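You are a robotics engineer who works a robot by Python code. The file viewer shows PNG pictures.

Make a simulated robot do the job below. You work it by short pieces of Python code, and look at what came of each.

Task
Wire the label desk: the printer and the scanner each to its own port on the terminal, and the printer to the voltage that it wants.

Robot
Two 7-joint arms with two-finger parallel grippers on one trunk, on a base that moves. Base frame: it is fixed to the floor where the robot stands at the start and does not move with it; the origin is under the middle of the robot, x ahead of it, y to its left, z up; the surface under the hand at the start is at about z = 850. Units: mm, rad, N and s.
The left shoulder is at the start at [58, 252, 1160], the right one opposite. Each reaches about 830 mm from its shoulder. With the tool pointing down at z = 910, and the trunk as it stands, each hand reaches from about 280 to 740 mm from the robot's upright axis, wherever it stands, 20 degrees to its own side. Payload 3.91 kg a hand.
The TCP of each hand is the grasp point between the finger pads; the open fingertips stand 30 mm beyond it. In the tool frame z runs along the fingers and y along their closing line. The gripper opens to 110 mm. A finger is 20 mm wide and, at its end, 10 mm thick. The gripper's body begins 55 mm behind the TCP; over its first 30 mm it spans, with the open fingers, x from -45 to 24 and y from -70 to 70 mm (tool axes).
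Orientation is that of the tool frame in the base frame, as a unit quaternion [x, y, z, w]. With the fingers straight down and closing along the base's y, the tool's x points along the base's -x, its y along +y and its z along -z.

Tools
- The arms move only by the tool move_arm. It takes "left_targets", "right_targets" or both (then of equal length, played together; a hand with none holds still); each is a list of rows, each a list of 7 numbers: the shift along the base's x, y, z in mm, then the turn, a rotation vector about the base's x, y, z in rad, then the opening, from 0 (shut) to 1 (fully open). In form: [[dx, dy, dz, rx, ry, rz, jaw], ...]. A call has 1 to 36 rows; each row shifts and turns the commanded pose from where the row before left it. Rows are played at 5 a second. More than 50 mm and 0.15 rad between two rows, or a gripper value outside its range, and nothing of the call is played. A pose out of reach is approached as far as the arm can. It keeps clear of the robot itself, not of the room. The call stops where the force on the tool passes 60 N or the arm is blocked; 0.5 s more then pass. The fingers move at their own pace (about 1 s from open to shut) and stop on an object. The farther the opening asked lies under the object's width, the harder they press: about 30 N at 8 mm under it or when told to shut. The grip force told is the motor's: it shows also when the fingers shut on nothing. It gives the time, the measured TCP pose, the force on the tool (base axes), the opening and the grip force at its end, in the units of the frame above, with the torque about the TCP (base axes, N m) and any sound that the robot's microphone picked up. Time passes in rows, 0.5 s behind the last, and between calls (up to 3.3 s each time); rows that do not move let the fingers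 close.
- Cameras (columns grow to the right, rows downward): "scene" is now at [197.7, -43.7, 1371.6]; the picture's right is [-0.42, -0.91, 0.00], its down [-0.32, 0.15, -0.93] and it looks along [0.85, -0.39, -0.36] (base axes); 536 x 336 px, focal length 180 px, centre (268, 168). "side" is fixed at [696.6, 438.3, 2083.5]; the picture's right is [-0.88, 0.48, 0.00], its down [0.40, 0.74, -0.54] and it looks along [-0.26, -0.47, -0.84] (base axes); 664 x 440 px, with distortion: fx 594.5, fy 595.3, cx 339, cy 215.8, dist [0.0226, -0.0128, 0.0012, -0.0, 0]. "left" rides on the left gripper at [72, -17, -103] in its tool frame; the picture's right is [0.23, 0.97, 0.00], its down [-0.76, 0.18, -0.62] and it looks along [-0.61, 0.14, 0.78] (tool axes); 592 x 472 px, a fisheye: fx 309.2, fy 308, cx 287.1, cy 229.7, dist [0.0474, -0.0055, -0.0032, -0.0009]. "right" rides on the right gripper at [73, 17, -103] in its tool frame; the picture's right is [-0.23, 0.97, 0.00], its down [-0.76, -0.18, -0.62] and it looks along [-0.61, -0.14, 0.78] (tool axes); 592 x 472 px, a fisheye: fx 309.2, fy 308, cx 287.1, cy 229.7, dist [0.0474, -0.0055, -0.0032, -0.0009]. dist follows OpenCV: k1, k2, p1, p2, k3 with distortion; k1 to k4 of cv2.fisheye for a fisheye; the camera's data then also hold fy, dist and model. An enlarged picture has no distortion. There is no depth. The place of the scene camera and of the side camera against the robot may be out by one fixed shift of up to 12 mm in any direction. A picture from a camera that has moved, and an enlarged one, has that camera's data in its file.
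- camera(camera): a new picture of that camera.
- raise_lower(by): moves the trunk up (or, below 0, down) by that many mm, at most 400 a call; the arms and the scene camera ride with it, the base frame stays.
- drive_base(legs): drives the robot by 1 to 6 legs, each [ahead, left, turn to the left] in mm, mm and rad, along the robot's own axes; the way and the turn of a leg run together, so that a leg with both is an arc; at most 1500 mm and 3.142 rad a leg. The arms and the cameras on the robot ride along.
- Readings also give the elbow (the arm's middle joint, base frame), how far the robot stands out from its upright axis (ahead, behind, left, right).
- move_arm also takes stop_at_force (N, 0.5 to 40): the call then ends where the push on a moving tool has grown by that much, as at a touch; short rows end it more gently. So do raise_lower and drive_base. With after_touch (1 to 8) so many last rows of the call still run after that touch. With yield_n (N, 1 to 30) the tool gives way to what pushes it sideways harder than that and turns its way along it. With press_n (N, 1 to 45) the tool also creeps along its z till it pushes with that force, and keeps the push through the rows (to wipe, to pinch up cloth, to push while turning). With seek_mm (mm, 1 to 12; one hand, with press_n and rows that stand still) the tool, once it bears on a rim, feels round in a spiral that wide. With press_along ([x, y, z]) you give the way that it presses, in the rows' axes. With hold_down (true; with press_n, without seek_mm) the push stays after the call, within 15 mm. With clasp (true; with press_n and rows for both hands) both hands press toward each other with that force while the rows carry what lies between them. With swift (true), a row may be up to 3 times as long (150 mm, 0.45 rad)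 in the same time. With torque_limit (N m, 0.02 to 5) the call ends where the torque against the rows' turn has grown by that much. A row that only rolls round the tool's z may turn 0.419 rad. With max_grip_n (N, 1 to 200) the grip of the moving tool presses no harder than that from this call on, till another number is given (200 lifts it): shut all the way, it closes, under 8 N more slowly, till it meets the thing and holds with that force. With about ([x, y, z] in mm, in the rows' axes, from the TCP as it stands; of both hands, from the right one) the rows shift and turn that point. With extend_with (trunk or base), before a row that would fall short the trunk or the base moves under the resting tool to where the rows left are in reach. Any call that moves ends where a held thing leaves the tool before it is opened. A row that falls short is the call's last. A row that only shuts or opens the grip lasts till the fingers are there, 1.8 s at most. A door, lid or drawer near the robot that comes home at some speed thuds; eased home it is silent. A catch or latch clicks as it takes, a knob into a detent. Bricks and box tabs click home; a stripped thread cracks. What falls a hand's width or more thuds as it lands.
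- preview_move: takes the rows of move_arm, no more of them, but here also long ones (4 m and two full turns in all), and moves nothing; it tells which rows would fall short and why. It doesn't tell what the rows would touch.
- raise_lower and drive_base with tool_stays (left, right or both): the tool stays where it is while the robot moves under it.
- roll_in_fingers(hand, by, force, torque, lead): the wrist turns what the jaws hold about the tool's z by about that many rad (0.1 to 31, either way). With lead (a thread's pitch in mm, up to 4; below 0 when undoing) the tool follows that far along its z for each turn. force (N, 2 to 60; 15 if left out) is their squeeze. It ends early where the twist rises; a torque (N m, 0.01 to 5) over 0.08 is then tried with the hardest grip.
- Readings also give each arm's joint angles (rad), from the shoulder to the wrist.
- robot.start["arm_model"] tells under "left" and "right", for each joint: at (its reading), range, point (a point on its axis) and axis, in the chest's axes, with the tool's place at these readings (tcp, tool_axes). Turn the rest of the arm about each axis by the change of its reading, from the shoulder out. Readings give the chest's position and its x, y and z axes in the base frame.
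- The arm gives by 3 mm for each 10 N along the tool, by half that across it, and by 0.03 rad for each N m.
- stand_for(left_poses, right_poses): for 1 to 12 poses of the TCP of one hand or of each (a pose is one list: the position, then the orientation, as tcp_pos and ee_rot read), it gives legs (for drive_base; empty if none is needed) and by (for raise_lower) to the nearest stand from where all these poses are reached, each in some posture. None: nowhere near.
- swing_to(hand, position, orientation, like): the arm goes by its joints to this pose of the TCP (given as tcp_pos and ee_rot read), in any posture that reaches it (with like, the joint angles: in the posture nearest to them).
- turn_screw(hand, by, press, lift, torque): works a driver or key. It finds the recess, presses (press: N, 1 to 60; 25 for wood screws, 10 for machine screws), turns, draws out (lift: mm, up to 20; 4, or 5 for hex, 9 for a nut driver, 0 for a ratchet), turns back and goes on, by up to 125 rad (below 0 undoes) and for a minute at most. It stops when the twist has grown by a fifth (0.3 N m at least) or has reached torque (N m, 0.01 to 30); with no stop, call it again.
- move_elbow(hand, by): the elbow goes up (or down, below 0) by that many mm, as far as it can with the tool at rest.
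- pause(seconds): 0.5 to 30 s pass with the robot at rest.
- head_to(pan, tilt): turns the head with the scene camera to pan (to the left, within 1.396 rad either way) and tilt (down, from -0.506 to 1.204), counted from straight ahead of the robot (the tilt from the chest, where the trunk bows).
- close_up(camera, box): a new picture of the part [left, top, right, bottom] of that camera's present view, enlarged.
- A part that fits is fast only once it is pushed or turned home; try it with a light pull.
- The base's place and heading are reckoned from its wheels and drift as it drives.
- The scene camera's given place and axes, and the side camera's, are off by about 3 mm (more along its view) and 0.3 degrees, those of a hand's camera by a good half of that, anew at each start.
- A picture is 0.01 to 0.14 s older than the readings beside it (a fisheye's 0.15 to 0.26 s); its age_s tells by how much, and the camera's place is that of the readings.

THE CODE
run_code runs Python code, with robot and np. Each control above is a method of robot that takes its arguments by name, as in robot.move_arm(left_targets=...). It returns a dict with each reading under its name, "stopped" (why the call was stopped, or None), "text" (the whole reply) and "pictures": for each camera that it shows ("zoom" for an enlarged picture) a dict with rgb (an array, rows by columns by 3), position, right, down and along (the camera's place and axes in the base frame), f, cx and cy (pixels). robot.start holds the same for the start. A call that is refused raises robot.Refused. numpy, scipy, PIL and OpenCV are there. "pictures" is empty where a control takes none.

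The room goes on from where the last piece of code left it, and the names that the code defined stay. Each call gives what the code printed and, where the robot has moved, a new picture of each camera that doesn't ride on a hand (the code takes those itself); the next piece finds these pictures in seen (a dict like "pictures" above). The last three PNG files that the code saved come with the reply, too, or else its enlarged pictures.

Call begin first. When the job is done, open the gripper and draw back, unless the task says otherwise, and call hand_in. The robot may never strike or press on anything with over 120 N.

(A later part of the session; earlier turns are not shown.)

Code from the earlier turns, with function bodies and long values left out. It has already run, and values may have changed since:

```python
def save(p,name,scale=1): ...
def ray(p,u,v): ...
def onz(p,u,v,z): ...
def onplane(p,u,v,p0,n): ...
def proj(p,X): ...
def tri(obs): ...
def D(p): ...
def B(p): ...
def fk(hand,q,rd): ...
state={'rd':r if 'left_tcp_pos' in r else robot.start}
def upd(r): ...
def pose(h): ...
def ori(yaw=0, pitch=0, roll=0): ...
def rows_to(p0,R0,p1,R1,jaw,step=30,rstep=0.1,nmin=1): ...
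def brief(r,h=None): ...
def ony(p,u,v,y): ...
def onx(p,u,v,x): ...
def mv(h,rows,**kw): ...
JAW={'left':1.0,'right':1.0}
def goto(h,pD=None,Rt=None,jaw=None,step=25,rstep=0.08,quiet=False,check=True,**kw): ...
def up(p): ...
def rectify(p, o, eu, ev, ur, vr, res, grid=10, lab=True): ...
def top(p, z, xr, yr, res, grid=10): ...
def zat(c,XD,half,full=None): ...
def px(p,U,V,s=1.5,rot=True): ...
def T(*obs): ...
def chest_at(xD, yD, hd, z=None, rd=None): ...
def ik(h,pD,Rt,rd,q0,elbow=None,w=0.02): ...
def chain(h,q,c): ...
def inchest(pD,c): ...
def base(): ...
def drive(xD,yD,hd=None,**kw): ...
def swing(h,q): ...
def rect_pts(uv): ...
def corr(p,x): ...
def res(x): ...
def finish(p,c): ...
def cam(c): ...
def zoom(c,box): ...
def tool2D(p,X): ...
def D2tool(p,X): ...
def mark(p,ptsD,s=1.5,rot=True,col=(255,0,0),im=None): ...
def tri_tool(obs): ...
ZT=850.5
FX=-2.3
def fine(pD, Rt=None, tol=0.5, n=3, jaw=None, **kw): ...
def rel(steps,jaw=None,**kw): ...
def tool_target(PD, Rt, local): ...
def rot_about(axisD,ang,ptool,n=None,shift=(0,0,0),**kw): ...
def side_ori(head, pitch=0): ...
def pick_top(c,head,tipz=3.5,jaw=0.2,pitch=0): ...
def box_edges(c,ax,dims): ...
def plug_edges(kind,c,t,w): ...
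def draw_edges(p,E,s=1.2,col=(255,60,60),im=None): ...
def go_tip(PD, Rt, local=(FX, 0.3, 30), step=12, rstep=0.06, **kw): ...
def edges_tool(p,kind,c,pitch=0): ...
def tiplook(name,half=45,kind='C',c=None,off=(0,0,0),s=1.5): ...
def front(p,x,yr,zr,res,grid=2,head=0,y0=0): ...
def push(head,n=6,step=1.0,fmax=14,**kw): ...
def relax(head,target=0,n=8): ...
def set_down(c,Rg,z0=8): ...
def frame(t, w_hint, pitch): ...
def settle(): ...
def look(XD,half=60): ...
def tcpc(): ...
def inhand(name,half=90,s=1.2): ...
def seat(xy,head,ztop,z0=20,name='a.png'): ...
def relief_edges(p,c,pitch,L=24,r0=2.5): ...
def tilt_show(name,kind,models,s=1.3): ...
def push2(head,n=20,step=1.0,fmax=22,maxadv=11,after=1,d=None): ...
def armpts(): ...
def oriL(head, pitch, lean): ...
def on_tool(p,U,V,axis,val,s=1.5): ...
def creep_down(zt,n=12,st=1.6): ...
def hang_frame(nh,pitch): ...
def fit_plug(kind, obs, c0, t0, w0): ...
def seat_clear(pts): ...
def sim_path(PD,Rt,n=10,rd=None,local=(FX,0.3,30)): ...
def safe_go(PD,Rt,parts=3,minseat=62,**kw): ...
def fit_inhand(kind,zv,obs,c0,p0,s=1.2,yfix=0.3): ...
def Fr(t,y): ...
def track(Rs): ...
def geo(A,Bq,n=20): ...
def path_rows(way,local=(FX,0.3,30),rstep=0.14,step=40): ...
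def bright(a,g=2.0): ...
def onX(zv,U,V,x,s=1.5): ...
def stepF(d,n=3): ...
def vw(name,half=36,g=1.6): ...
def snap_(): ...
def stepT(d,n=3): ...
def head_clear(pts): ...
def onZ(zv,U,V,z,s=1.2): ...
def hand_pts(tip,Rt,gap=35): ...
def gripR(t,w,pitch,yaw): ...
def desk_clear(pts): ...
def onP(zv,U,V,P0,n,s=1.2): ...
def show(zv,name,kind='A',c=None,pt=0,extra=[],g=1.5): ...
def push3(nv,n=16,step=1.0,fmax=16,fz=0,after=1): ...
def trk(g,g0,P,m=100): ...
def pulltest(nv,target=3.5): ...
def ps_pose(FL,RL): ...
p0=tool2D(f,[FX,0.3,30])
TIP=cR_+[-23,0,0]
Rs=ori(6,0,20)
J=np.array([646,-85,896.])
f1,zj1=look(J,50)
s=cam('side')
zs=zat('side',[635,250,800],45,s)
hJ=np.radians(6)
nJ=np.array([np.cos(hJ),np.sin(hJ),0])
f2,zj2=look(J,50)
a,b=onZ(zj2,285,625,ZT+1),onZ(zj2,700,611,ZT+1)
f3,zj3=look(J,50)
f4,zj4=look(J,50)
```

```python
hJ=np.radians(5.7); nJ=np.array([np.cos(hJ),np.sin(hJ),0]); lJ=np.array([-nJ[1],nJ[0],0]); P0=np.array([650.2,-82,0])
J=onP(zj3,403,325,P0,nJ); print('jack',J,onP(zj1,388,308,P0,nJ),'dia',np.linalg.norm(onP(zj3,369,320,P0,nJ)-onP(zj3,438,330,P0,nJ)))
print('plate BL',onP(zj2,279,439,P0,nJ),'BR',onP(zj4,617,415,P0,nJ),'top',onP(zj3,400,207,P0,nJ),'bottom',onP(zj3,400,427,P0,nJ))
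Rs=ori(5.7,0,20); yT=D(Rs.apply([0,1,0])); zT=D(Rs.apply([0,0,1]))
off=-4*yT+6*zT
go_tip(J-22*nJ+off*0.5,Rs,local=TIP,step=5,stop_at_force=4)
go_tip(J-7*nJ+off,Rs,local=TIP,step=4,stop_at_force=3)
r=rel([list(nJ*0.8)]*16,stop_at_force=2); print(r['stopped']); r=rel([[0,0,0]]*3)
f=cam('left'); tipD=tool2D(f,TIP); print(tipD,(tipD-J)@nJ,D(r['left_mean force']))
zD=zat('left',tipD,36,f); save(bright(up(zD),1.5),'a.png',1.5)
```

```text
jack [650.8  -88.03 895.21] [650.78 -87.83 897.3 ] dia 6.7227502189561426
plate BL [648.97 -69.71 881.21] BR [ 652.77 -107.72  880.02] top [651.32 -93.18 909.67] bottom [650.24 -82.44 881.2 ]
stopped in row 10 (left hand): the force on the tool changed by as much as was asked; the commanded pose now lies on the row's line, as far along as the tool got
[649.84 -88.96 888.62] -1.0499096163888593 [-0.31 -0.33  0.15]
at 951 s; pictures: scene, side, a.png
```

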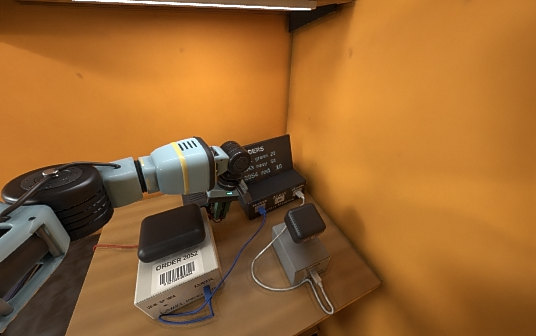

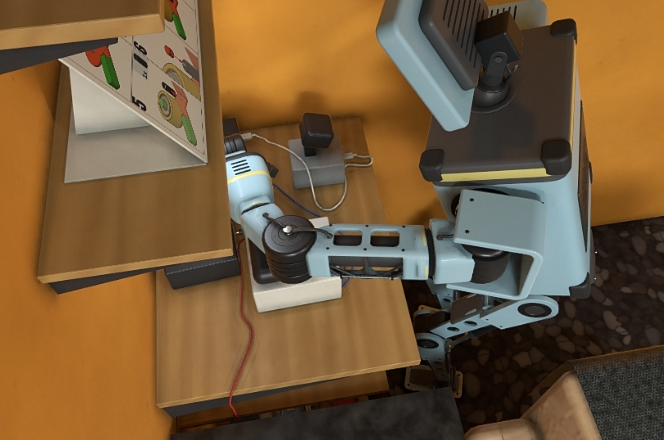

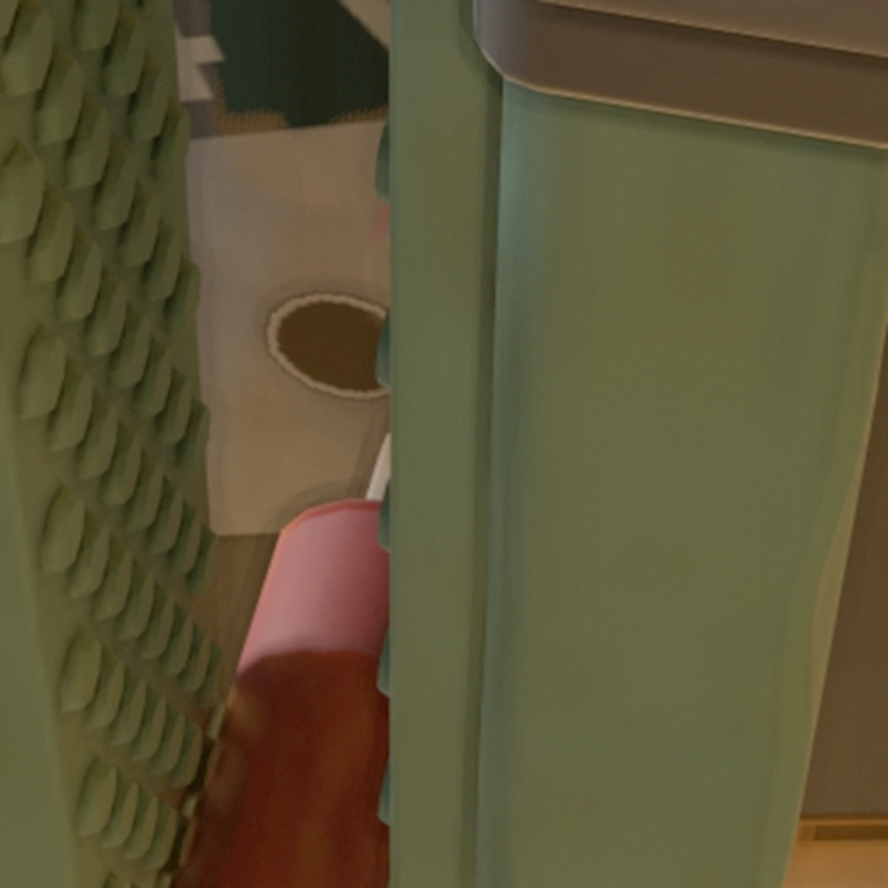

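```python
Hc=onP(zD,342,346,tipD+0.3*nJ,nJ,1.5); dlt=Hc-tipD; dlt-=nJ*(dlt@nJ); print(Hc,dlt)
rel([list(-nJ*1.5)]*2); rel([list(dlt/3)]*3+[[0,0,0]]*2)
f=cam('left'); print(tool2D(f,TIP)); 
u_,v_=proj(f,B(tool2D(f,TIP)))[0]; BOX=[round(u_)-45,round(v_)-45,round(u_)+45,round(v_)+45]
za_,_=snap_(); save(bright(up(za_),1.5),'a.png',1.3)
r=rel([list(nJ*0.7)]*16,stop_at_force=3); print(r['stopped']); r=rel([[0,0,0]]*3); f=cam('left'); print(tool2D(f,TIP),(tool2D(f,TIP)-tipD)@nJ,D(r['left_mean force']))
z0,g0=snap_(); save(bright(up(z0),1.5),'b.png',1.3)
```

```text
[649.88 -86.38 895.52] [-0.25  2.55  6.9 ]
[647.32 -88.05 894.85]
stopped in row 9 (left hand): the force on the tool changed by as much as was asked; the commanded pose now lies on the row's line, as far along as the tool got
[652.47 -87.27 894.64] 2.780632942677635 [-0.15  0.19 -2.25]
at 955 s; pictures: scene, side, a.png, b.png
```

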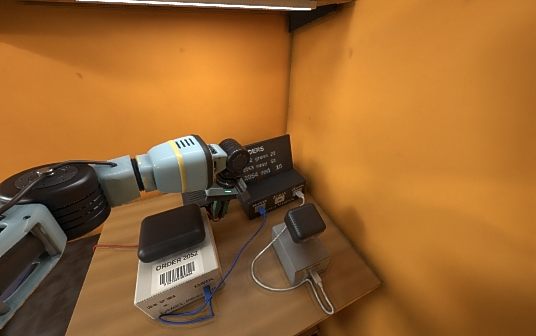

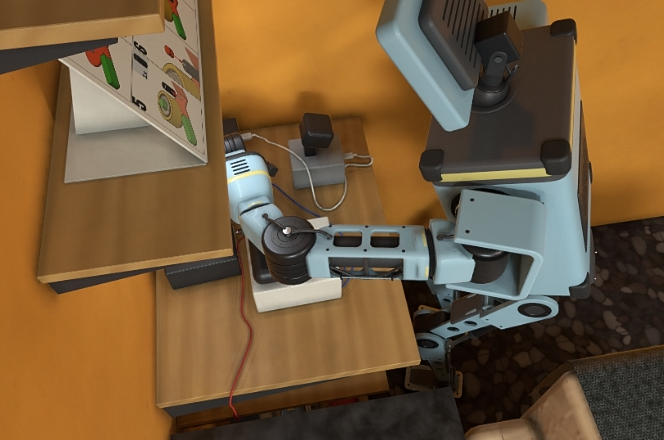

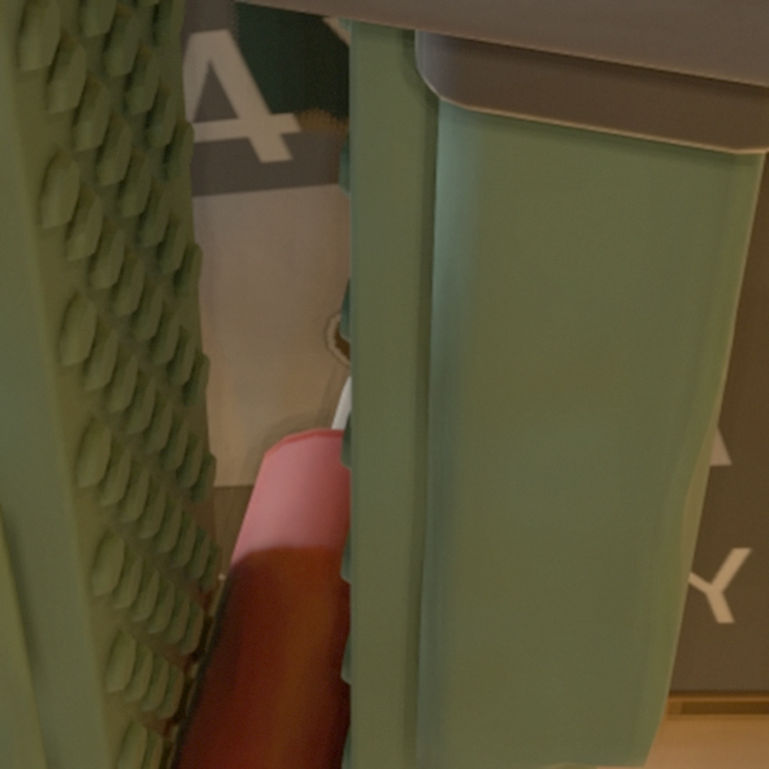

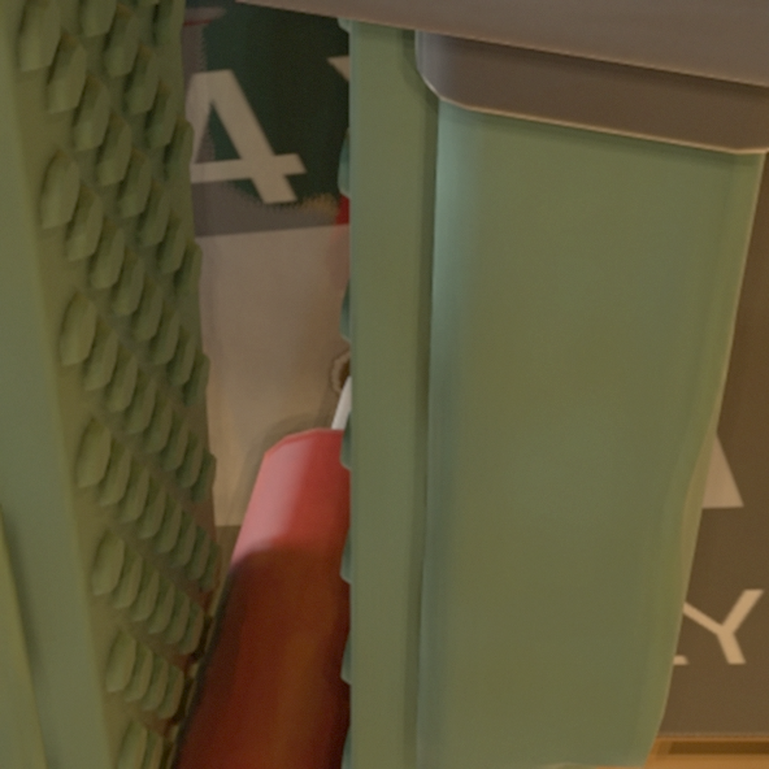

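```python
PATCH={'A':(150,50,238,160),'plug':(180,345,262,420)}
F,t,ex,z=stepT([0,0,-0.7])
ok,z=push3(nJ,n=14,fz=1.5,fmax=18); print(ok); f=cam('left'); print(tool2D(f,TIP),(tool2D(f,TIP)-tipD)@nJ); save(bright(up(z),1.5),'b.png',1.3)
```

```text
[ 0.   0.  -0.7] F [-1.5  1.4 -0.5] x [652.5 -87.3 894.6] {'A': (-2.4, 4.0, 0.99), 'plug': (0.4, 1.9, 0.94)} []
[1.  0.1 0. ] F [-2.6  1.4  0. ] x [652.5 -87.3 894.6] {'A': (-4.2, 8.7, 0.98), 'plug': (0.8, 1.1, 0.93)} []
[1.  0.4 0. ] F [-2.5 -0.2 -0.4] x [652.5 -87.3 894.6] {'A': (-4.7, 11.8, 0.98), 'plug': (1.1, 1.3, 0.92)} []
[ 1.   0.1 -0.4] F [-4.1  1.3  2. ] x [652.5 -87.3 894.6] {'A': (-8.2, 19.4, 0.96), 'plug': (1.5, 1.4, 0.92)} []
[1.  0.4 0. ] F [-5.1 -0.5  1.6] x [652.5 -87.3 894.6] {'A': (-9.4, 26.7, 0.94), 'plug': (4.4, 0.8, 0.91)} []
[1.  0.1 0. ] F [-4.9 -0.2  1.5] x [652.5 -87.3 894.6] {'A': (-9.7, 26.4, 0.94), 'plug': (4.4, 0.8, 0.91)} []
[1.  0.1 0. ] F [-6.  -0.5  1.4] x [652.5 -87.3 894.6] {'A': (-10.7, 30.7, 0.93), 'plug': (6.4, 0.4, 0.91)} []
[1.  0.1 0. ] F [-7.4 -1.1  1.6] x [652.5 -87.3 894.6] {'A': (-12.7, 37.7, 0.92), 'plug': (7.0, 0.0, 0.9)} []
[1.  0.1 0. ] F [-9.1 -0.6  1.4] x [652.5 -87.3 894.6] {'A': (-15.7, 46.8, 0.92), 'plug': (7.6, 0.2, 0.88)} []
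[1.  0.1 0. ] F [-9.9 -0.7  1.6] x [652.5 -87.3 894.6] {'A': (-16.8, 50.1, 0.91), 'plug': (7.8, 0.4, 0.87)} []
[1.  0.1 0. ] F [-8.5 -0.6  1.3] x [652.5 -87.3 894.6] {'A': (-22.7, 67.7, 0.86), 'plug': (8.1, 0.7, 0.82)} []
[1.  0.1 0. ] F [-8.  -0.1  1.3] x [652.5 -87.3 894.6] {'A': (-28.1, 82.8, 0.82), 'plug': (8.3, 0.5, 0.79)} ['heard: snap']
[1.  0.1 0. ] F [-8.  -1.6  1.2] x [652.5 -87.3 894.6] {'A': (-29.1, 86.0, 0.81), 'plug': (8.4, 0.4, 0.78)} []
True
[660.24 -86.25 895.46] 10.622216111067468
at 970 s; pictures: scene, side, b.png
```

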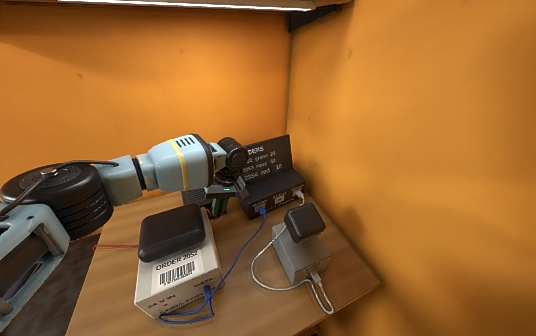

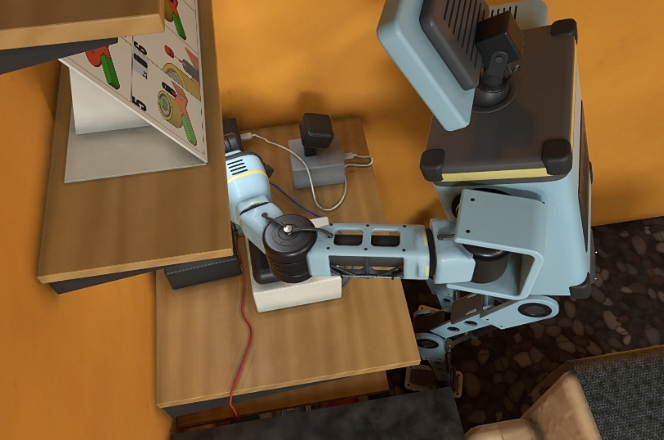

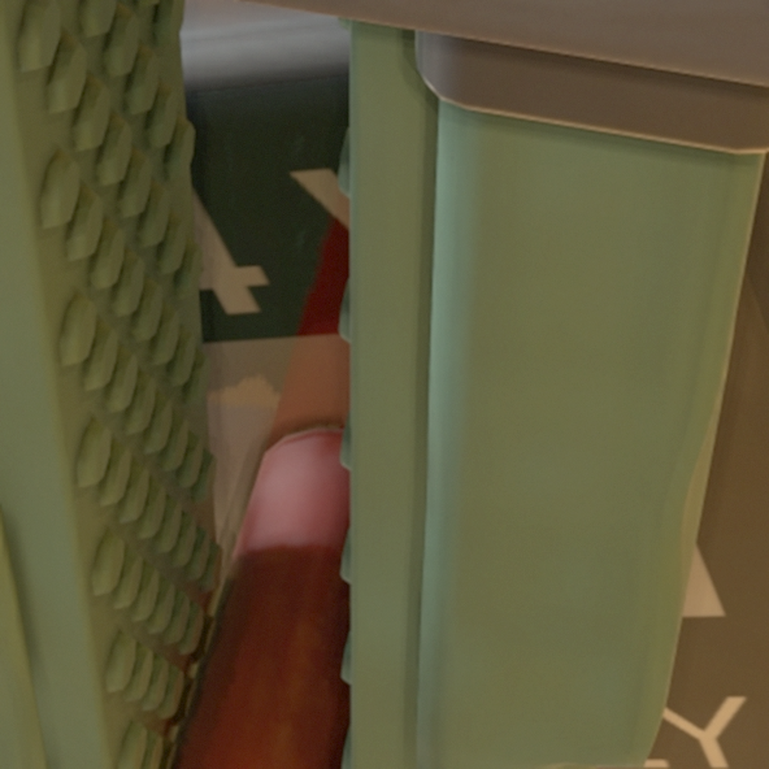

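```python
z0,g0=snap_(); PATCH={'A':(150,125,262,262),'plug':(180,345,262,420)}
z=pulltest(nJ)
rel([[0,0,0]],jaw=0.15); r=rel([[0,0,0]],jaw=0.18)
r=rel([list(-zT*5)]*8,stop_at_force=4); brief(r,'left'); r=rel([list(-zT*10+np.array([-5,0,0]))]*3)
JAW['left']=0.5
safe_go([600,-110,1000],ori(6,0,5),1)
f,z=look(J-15*nJ,60); save(bright(up(z),1.4),'a.png',1.2); save(bright(up(f),1.2),'b.png',1.3)
```

```text
[-2.  -0.3  0.3] F [-3.8 -1.7  1.3] x [660.2 -86.2 895.5] {'A': (0.2, -0.8, 0.99), 'plug': (0.1, 0.1, 1.0)} []
[-2.  -0.5  0.3] F [ 1.9 -1.7 -0.6] x [660.2 -86.2 895.5] {'A': (0.5, -2.0, 0.99), 'plug': (-0.8, -0.0, 0.86)} []
[-0.9 -0.5 -0.1] F [ 2.2 -1.5 -0.7] x [660.2 -86.2 895.5] {'A': (0.6, -1.8, 0.99), 'plug': (0.2, 0.4, 1.0)} []
[-0.7 -0.4 -0.1] F [ 5.3 -0.2 -0.5] x [660.2 -86.2 895.5] {'A': (0.6, -2.6, 0.98), 'plug': (0.2, 0.3, 0.99)} []
[ 1.2 -0.1 -0.2] F [2.8 0.1 0.1] x [660.2 -86.2 895.5] {'A': (0.4, -2.2, 0.99), 'plug': (0.1, 0.3, 1.0)} []
[1. 0. 0.] F [ 0.1 -0.1  2.8] x [660.2 -86.2 895.5] {'A': (0.1, -2.0, 0.99), 'plug': (-1.0, -0.3, 0.86)} []
[ 0. -0.  1.] F [ 0.1  0.4 -0.1] x [660.2 -86.2 895.5] {'A': (-0.0, -1.6, 0.99), 'plug': (0.1, 0.2, 1.0)} []
left tcpD [ 634.59 -112.62  955.7 ] F_D [0.12 0.25 0.  ] gap 19.8 gf 0.0 elbowD [ 516.63  102.89 1164.3 ] q [1.948, 0.25, -1.662, 1.127, 1.524, -1.815, 1.353]
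  | left joints allow a turn about the tool's z of: [4.363, -1.571]
  | stops so far: 2
 part 1 elbow [ 525.  168. 1201.] seat 380 head 234 []
at 984 s; pictures: scene, side, a.png, b.png
```

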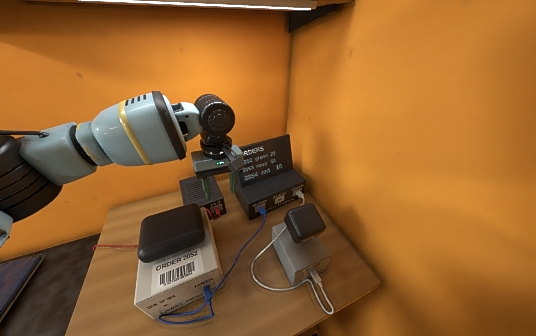

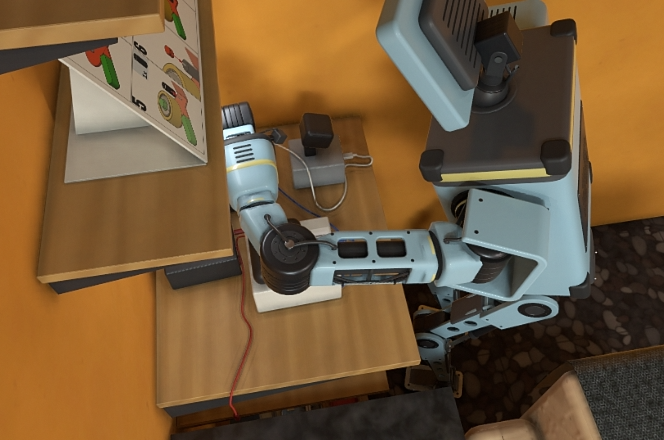

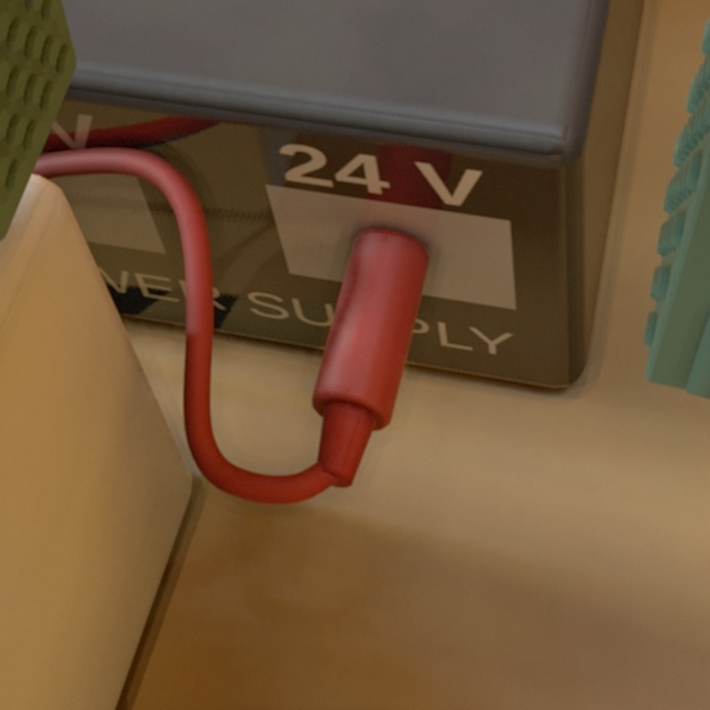

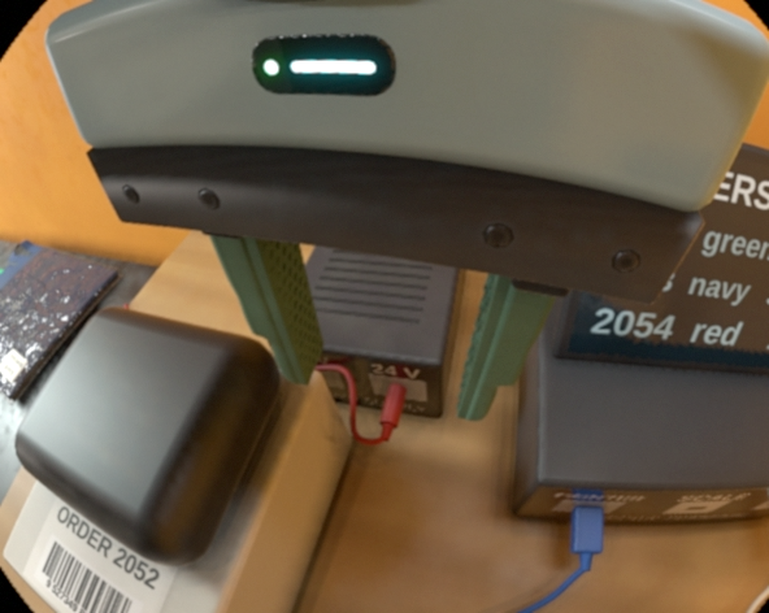

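```python
FR0=onZ(z,572,386,ZT+1); print('PS front right',FR0,'printer corner',onZ(z,195,482,ZT+1),'screen left edge',onZ(f,556,350,930,1.3))
Rp=ori(5,0,-14)
rel([[0,0,0]],jaw=0.0)
go_tip([660,-128,960],Rp,step=10)
go_tip([683,-131,935],Rp,step=5,stop_at_force=4)
go_tip([683,-133,884],Rp,step=5,stop_at_force=4)
r=rel([[0,1.5,0]]*14,stop_at_force=2.5); f=cam('left'); p0=tool2D(f,[FX,0.3,30]); print('touch',p0,r['stopped'] is not None)
for i in range(3):
    r=rel([[0,1.4,0]]*4,stop_at_force=20); f=cam('left'); print(tool2D(f,[FX,0.3,30]),D(r['left_wrist_force']),r['stopped'],[l for l in r['text'].split('\n') if 'heard' in l or 'leant' in l])
    if r['stopped']: break
rel([[0,-3.5,0]]*3); go_tip([675,-122,950],Rp,step=8,stop_at_force=4)
JAW['left']=0.5; go_tip([600,-110,1000],ori(6,0,5),step=10)
f,z=look(J-15*nJ,60); save(bright(up(z),1.4),'a.png',1.2); save(bright(up(f),1.2),'b.png',1.3)
```

```text
PS front right [ 656.23 -118.38  851.5 ] printer corner [621.15 -60.2  851.5 ] screen left edge [ 682.79 -186.95  930.  ]
left tcpD [ 679.54 -125.34  934.2 ] F_D [0.  0.  0.3] gap 0.0 gf 22.8 elbowD [ 522.79  192.94 1132.9 ] q [1.827, 0.501, -1.492, 1.276, 1.524, -1.306, 1.229]
STOPPED stopped in row 8 (left hand): the force on the tool changed by as much as was asked; the commanded pose now lies on the row's line, as far along as the tool got
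  | left joints allow a turn about the tool's z of: [4.189, -1.745]
  | stops so far: 2
  | stopped in row 8 (left hand): the force on the tool changed by as much as was asked; the commanded pose now lies on the row's line, as far along as the tool got
Traceback (most recent call last):
  File "code184", line 6, in <module>
    go_tip([683,-133,884],Rp,step=5,stop_at_force=4)
    ~~~~~~^^^^^^^^^^^^^^^^^^^^^^^^^^^^^^^^^^^^^^^^^^
  File "code48", line 14, in go_tip
    if r['stopped']: brief(r,'left'); raise RuntimeError('stopped')
                                      ^^^^^^^^^^^^^^^^^^^^^^^^^^^^^
RuntimeError: stopped
at 991 s; pictures: scene, side
```

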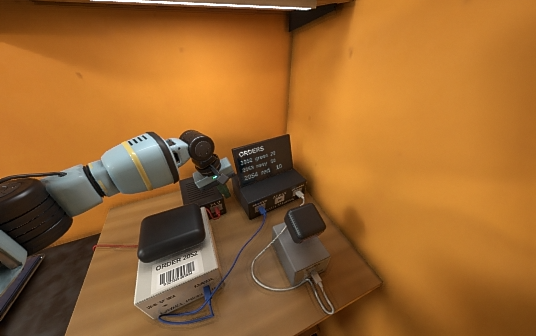

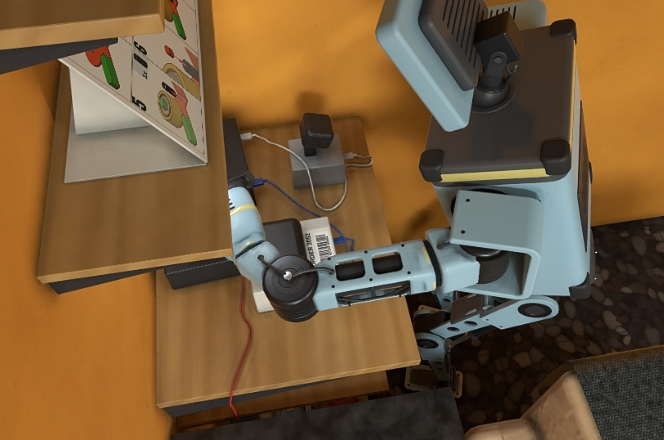

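```python
rel([[0,-2,1]]*2); f,z=look([683,-125,910],70); print(tool2D(f,[FX,0.3,30]),D(state['rd']['left_wrist_force'])); save(bright(up(z),1.4),'a.png',1.2); save(bright(up(f),1.2),'b.png',1.3)
```

```text
[ 683.37 -137.1   907.44] [ 0.76 -0.06  0.4 ]
at 992 s; pictures: scene, side, a.png, b.png
```

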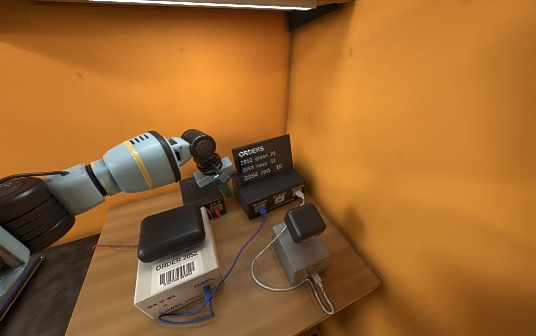

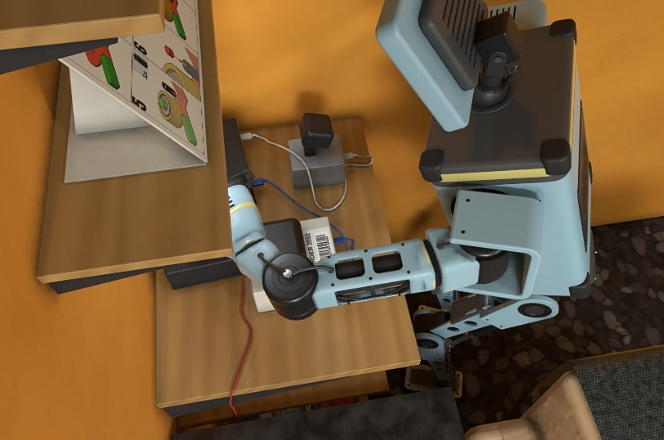

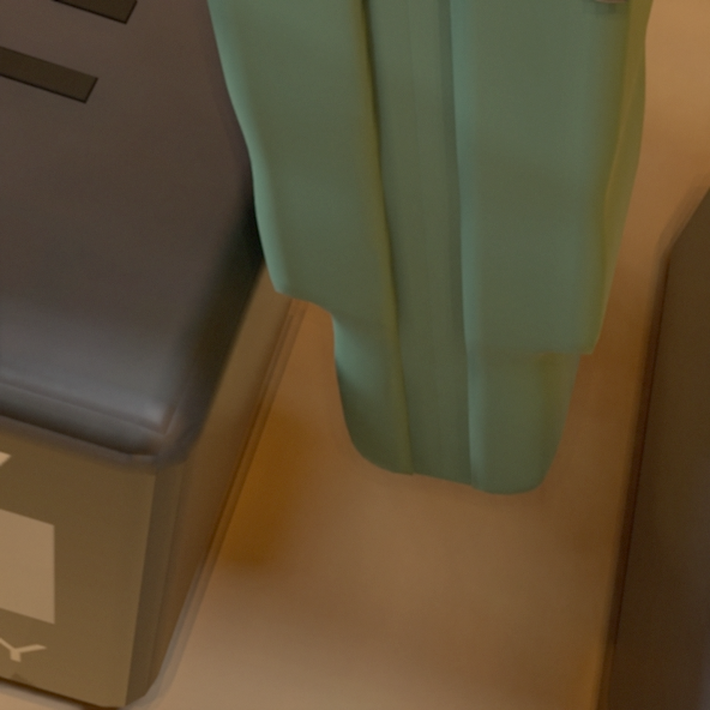

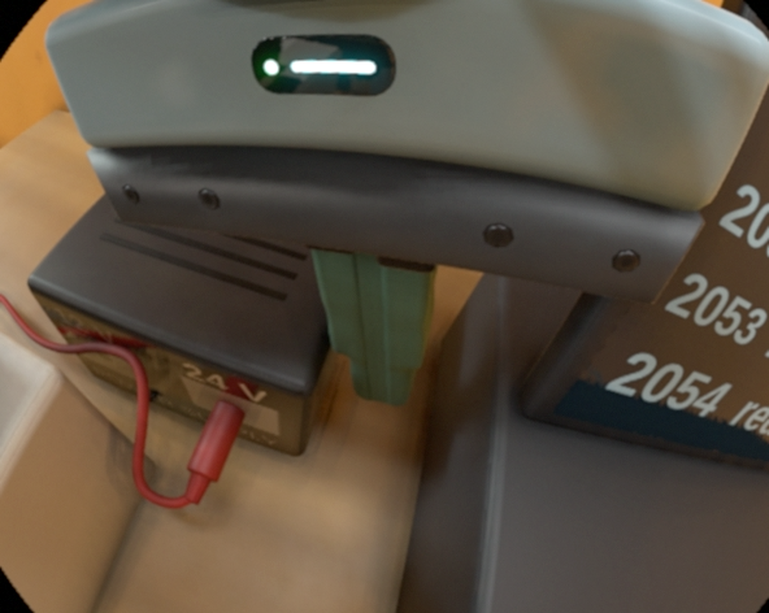

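```python
rel([[0,-1,0]]*2); r=rel([[0,0,-2]]*5,stop_at_force=3); print(r['stopped'])
r=rel([[0,1.5,0]]*10,stop_at_force=2.5); f=cam('left'); p0=tool2D(f,[FX,0.3,30]); print('touch',p0,r['stopped'] is not None)
for i in range(3):
    r=rel([[0,1.4,0]]*4,stop_at_force=20); f=cam('left'); print(tool2D(f,[FX,0.3,30]),D(r['left_wrist_force']),r['stopped'],[l for l in r['text'].split('\n') if 'heard' in l or 'leant' in l])
    if r['stopped']: break
rel([[0,-3.5,0]]*3); go_tip([675,-125,950],Rp,step=8,stop_at_force=4)
JAW['left']=0.5; go_tip([600,-110,1000],ori(6,0,5),step=10)
f,z=look(J-15*nJ,60); save(bright(up(z),1.4),'a.png',1.2); save(bright(up(f),1.2),'b.png',1.3)
```

```text
None
touch [ 680.78 -137.61  898.39] True
[ 682.22 -136.54  899.92] [ 0.9  -5.72  1.7 ] None []
[ 680.05 -132.09  901.77] [ -1.75 -10.01   2.7 ] None []
[ 682.04 -127.57  901.65] [ -1.52 -11.93   3.4 ] None []
at 1006 s; pictures: scene, side, a.png, b.png
```

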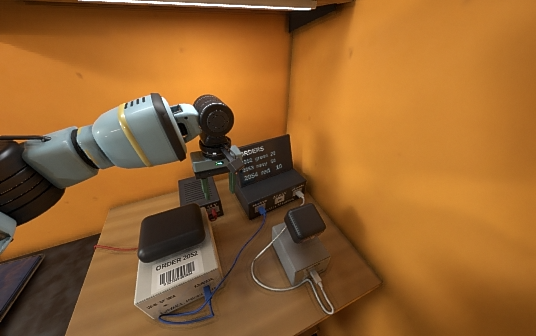

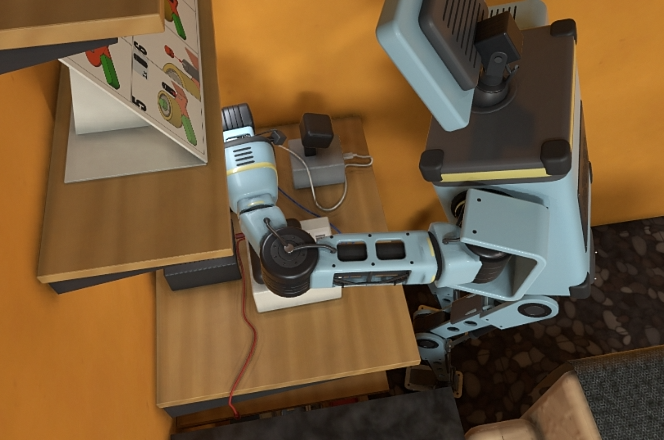

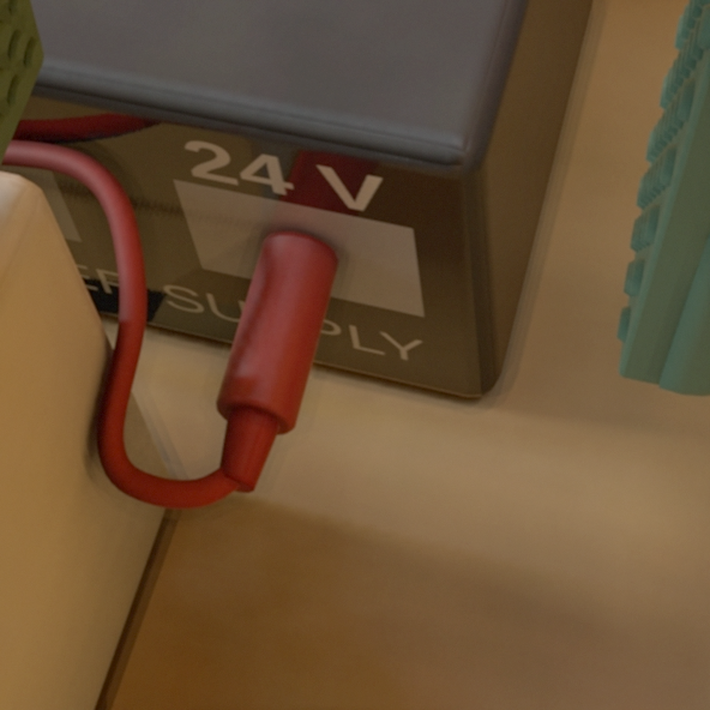

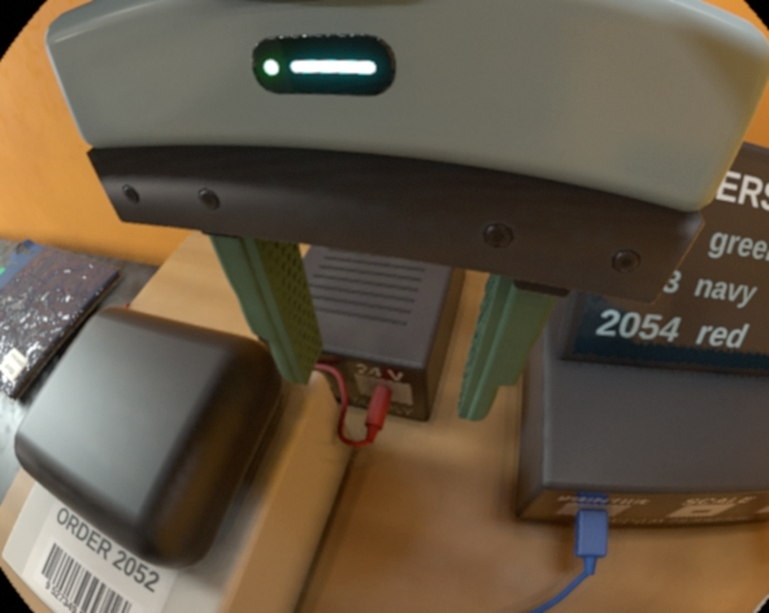

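```python
print('PS front right',onZ(z,484,397,ZT+1))
safe_go([610,-100,1030],ori(0,0),1)
JAW['left']=0.25
safe_go([620,140,1030],ori(-60,0),3,step=20,rstep=0.1)
r=safe_go([620,215,930],ori(-90,0),2,step=15,rstep=0.1); brief(r,'left')
f,z=look([625,200,851],100); save(up(z),'a.png',1.2); save(up(f),'b.png',1.3)
```

```text
PS front right [ 650.38 -105.43  851.5 ]
 part 1 elbow [ 523.  192. 1204.] seat 377 head 273 []
 part 1 elbow [ 512.  267. 1195.] seat 366 head 322 []
 part 2 elbow [ 485.  334. 1191.] seat 356 head 381 []
 part 3 elbow [ 447.  390. 1189.] seat 347 head 449 []
 part 1 elbow [ 423.  417. 1173.] seat 340 head 463 []
 part 2 elbow [ 400.  437. 1163.] seat 335 head 472 []
left tcpD [617.52 218.5  961.  ] F_D [ 0.47  0.48 -0.3 ] gap 27.3 gf 0.2 elbowD [ 400.81  439.63 1160.9 ] q [1.845, 1.36, -1.491, 1.868, 1.534, -1.538, -0.682]
  | left joints allow a turn about the tool's z of: [2.269, -3.665]
  | stops so far: 2
at 1018 s; pictures: scene, side, a.png, b.png
```

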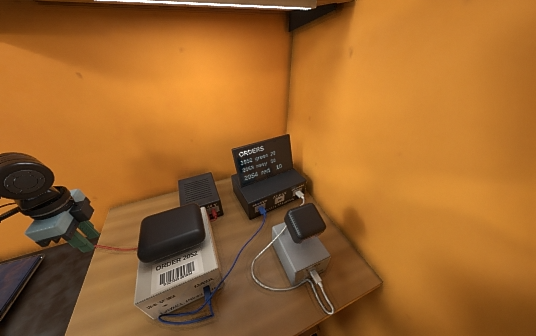

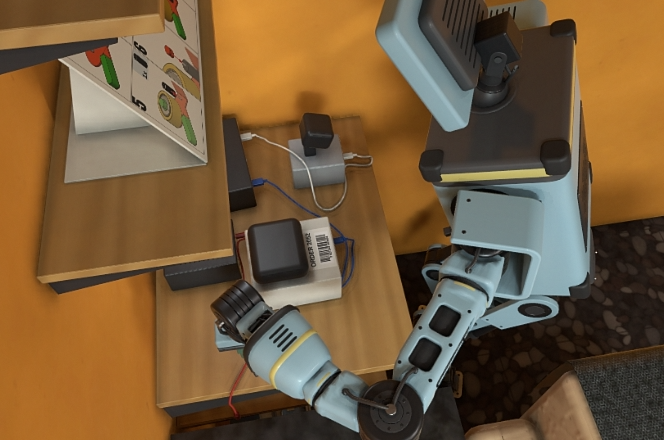

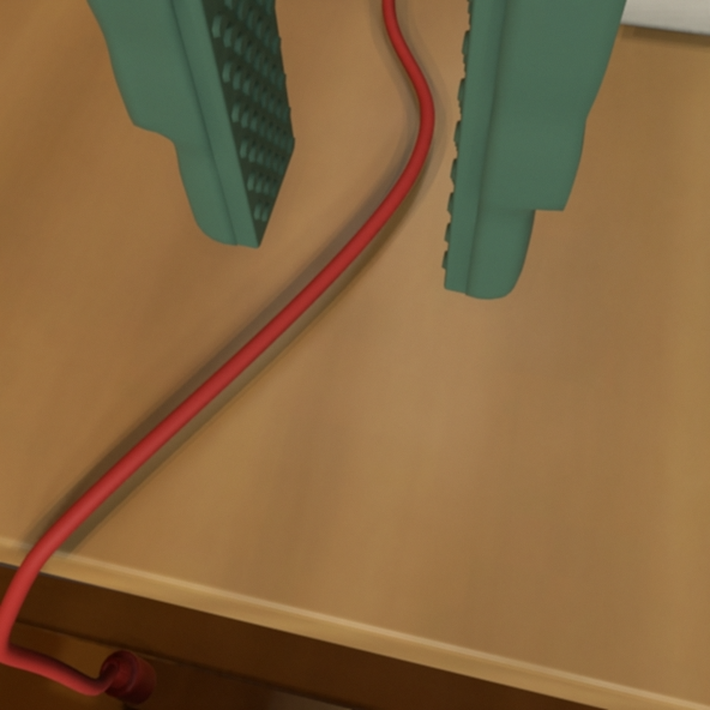

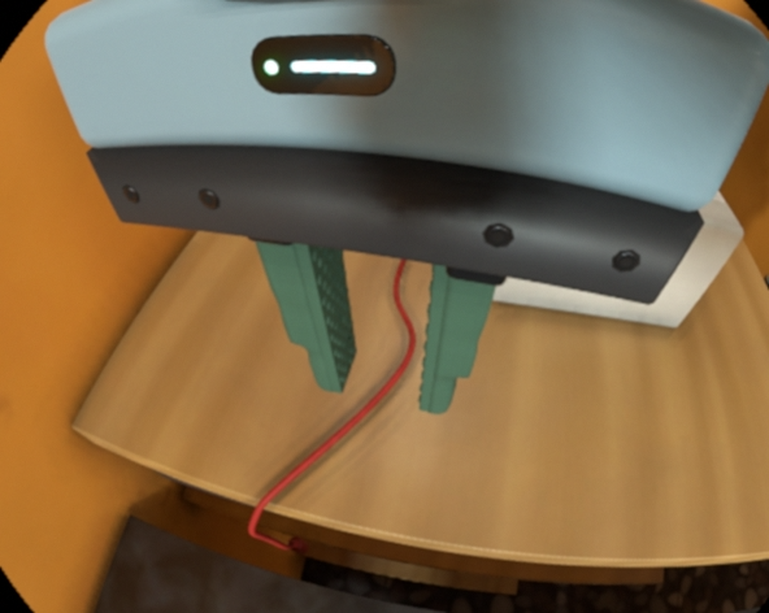

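```python
P=np.array([onZ(z,U,V,ZT+2.5) for U,V in [(425,110),(400,190),(300,303),(200,398),(120,470),(60,532)]]); print(P.round(1))
print('edge',onZ(z,100,568,ZT).round(1),onZ(z,600,682,ZT).round(1))
s=cam('side'); print('plug',T(px(z,128,676,1.2),(s,236,417)))
G=P[4]; hG=np.degrees(np.arctan2(*(P[3]-P[5])[1::-1])); print(G,hG)
Rg=ori(hG,0); JAW['left']=0.2
go_tip([G[0],G[1],875],Rg,step=10)
f,z=look(G,50); save(up(z),'a.png',1.2); print(D2tool(f,G))
```

```text
[[620.7 138.9 853. ]
 [622.  165.5 853. ]
 [638.8 201.4 853. ]
 [654.5 228.3 853. ]
 [666.1 246.7 853. ]
 [673.4 260.8 853. ]]
edge [663.4 264.9 850.5] [561.7 262.2 850.5]
plug (array([683.7 , 273.54, 727.88]), [3.87, 3.87])
[666.06 246.66 853.  ] -120.06296287403654
[-2.76 -0.52 52.41]
at 1023 s; pictures: scene, side, a.png
```

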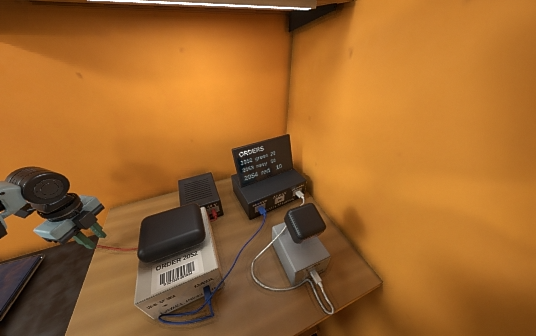

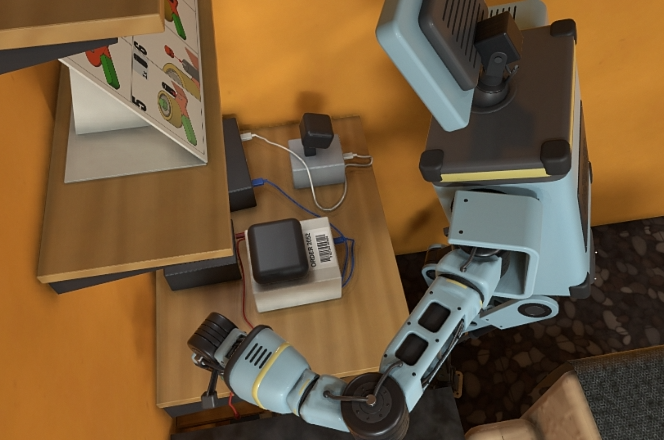

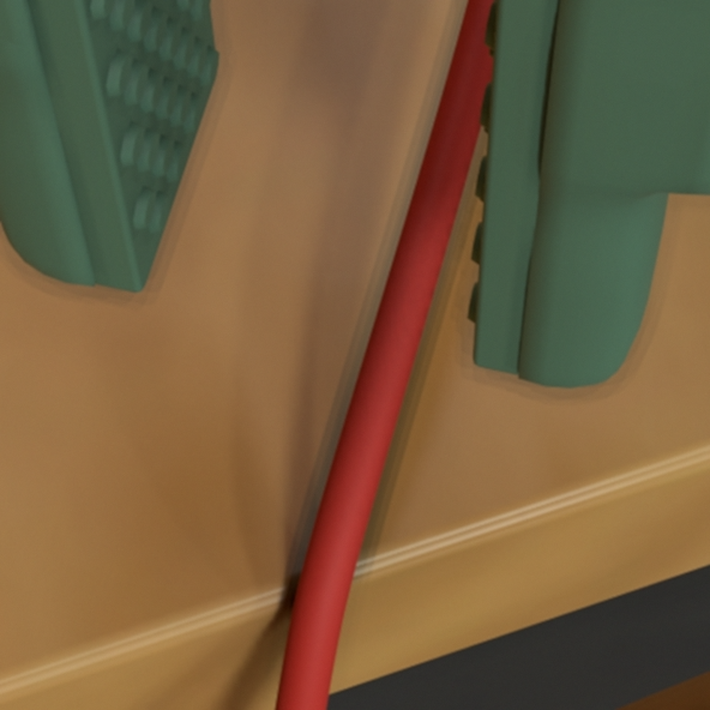

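```python
yT=D(Rg.apply([0,1,0]))
rel([list(-yT*0.6+np.array([0,0,-8]))]*2)
r=rel([[0,0,-1.5]]*10,stop_at_force=2); f=cam('left'); print(r['stopped'] is not None,tool2D(f,[FX,0.3,30]))
rel([[0,0,0.3]]); r=rel([[0,0,0]]*3,jaw=0.0,max_grip_n=12); brief(r,'left')
go_tip([668,252,910],Rg,step=6,stop_at_force=4)
go_tip([668,256,990],ori(-110,0),step=8,stop_at_force=4)
s=cam('side'); zs=zat('side',[660,250,860],70,s); save(zs,'a.png',1.3)
r=go_tip([640,165,1050],ori(-95,0),step=6,stop_at_force=4); brief(r,'left')
f=cam('left'); save(up(f),'b.png',1.3)
```

```text
True [665.29 246.93 849.87]
left tcpD [666.94 249.8  879.8 ] F_D [0.19 0.06 0.4 ] gap 3.4 gf 13.7 elbowD [ 419.49  420.55 1144.5 ] q [1.737, 1.271, -1.581, 1.585, 1.499, -1.337, -1.393]
  | left joints allow a turn about the tool's z of: [1.571, -4.363]
  | stops so far: 2
left tcpD [ 641.47  169.84 1079.  ] F_D [-0.32 -0.    0.  ] gap 3.4 gf 13.6 elbowD [ 443.85  396.34 1192.8 ] q [2.025, 1.175, -1.361, 1.74, 1.637, -1.824, -0.702]
  | left joints allow a turn about the tool's z of: [2.269, -3.665]
  | stops so far: 2
at 1041 s; pictures: scene, side, a.png, b.png
```

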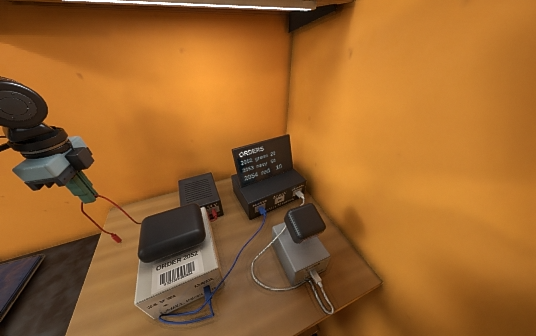

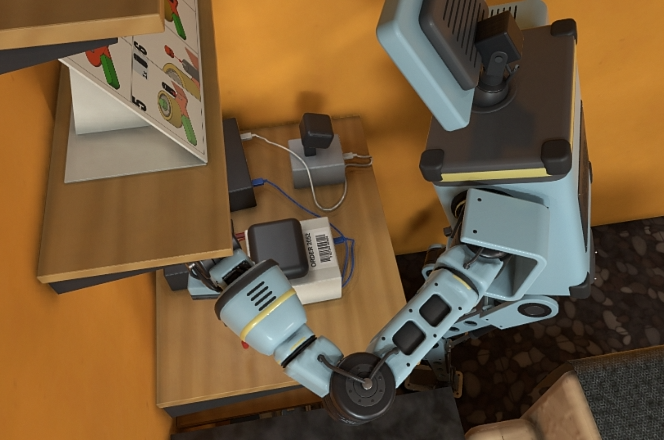

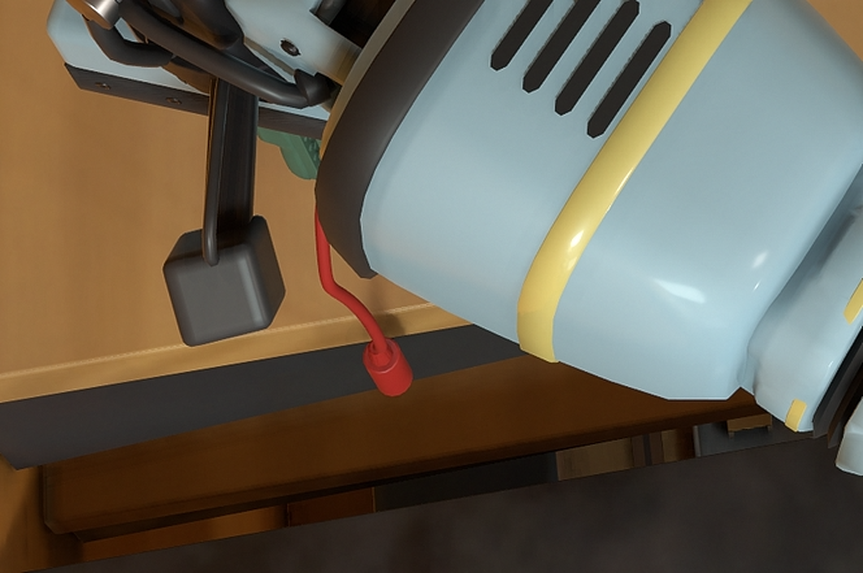

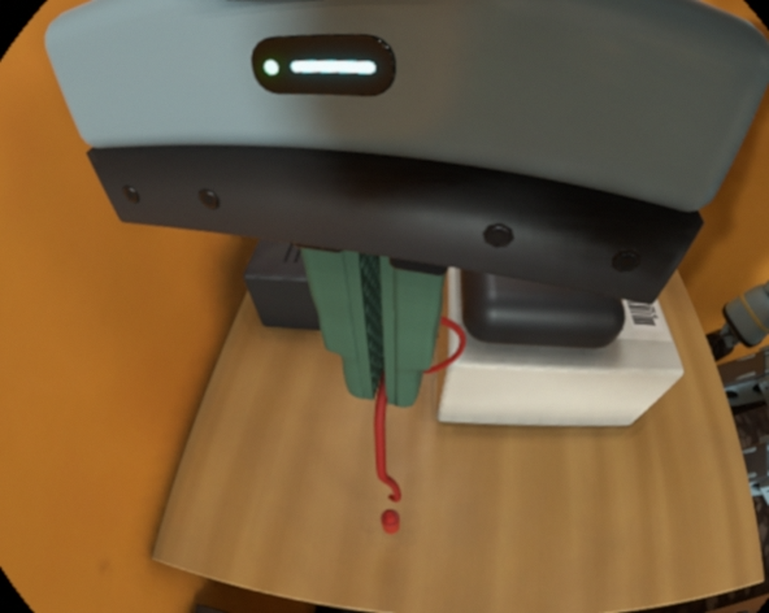

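```python
go_tip([570,150,1050],ori(-5,0),step=8,rstep=0.08,stop_at_force=4); robot.pause(seconds=1.5); settle()
sc=cam('scene'); s=cam('side'); zs=zat('scene',[540,150,930],60,sc); save(zs,'a.png',1.3); f=cam('left'); save(up(f),'b.png',1.3); print(armpts().round(),seat_clear(armpts()))
```

```text
[[ 167.  113. 1173.]
 [ 193.  178. 1173.]
 [ 256.  255. 1176.]
 [ 427.  415. 1191.]
 [ 490.  339. 1219.]
 [ 567.  151. 1267.]
 [ 567.  151. 1212.]] 344
at 1051 s; pictures: scene, side, a.png, b.png
```

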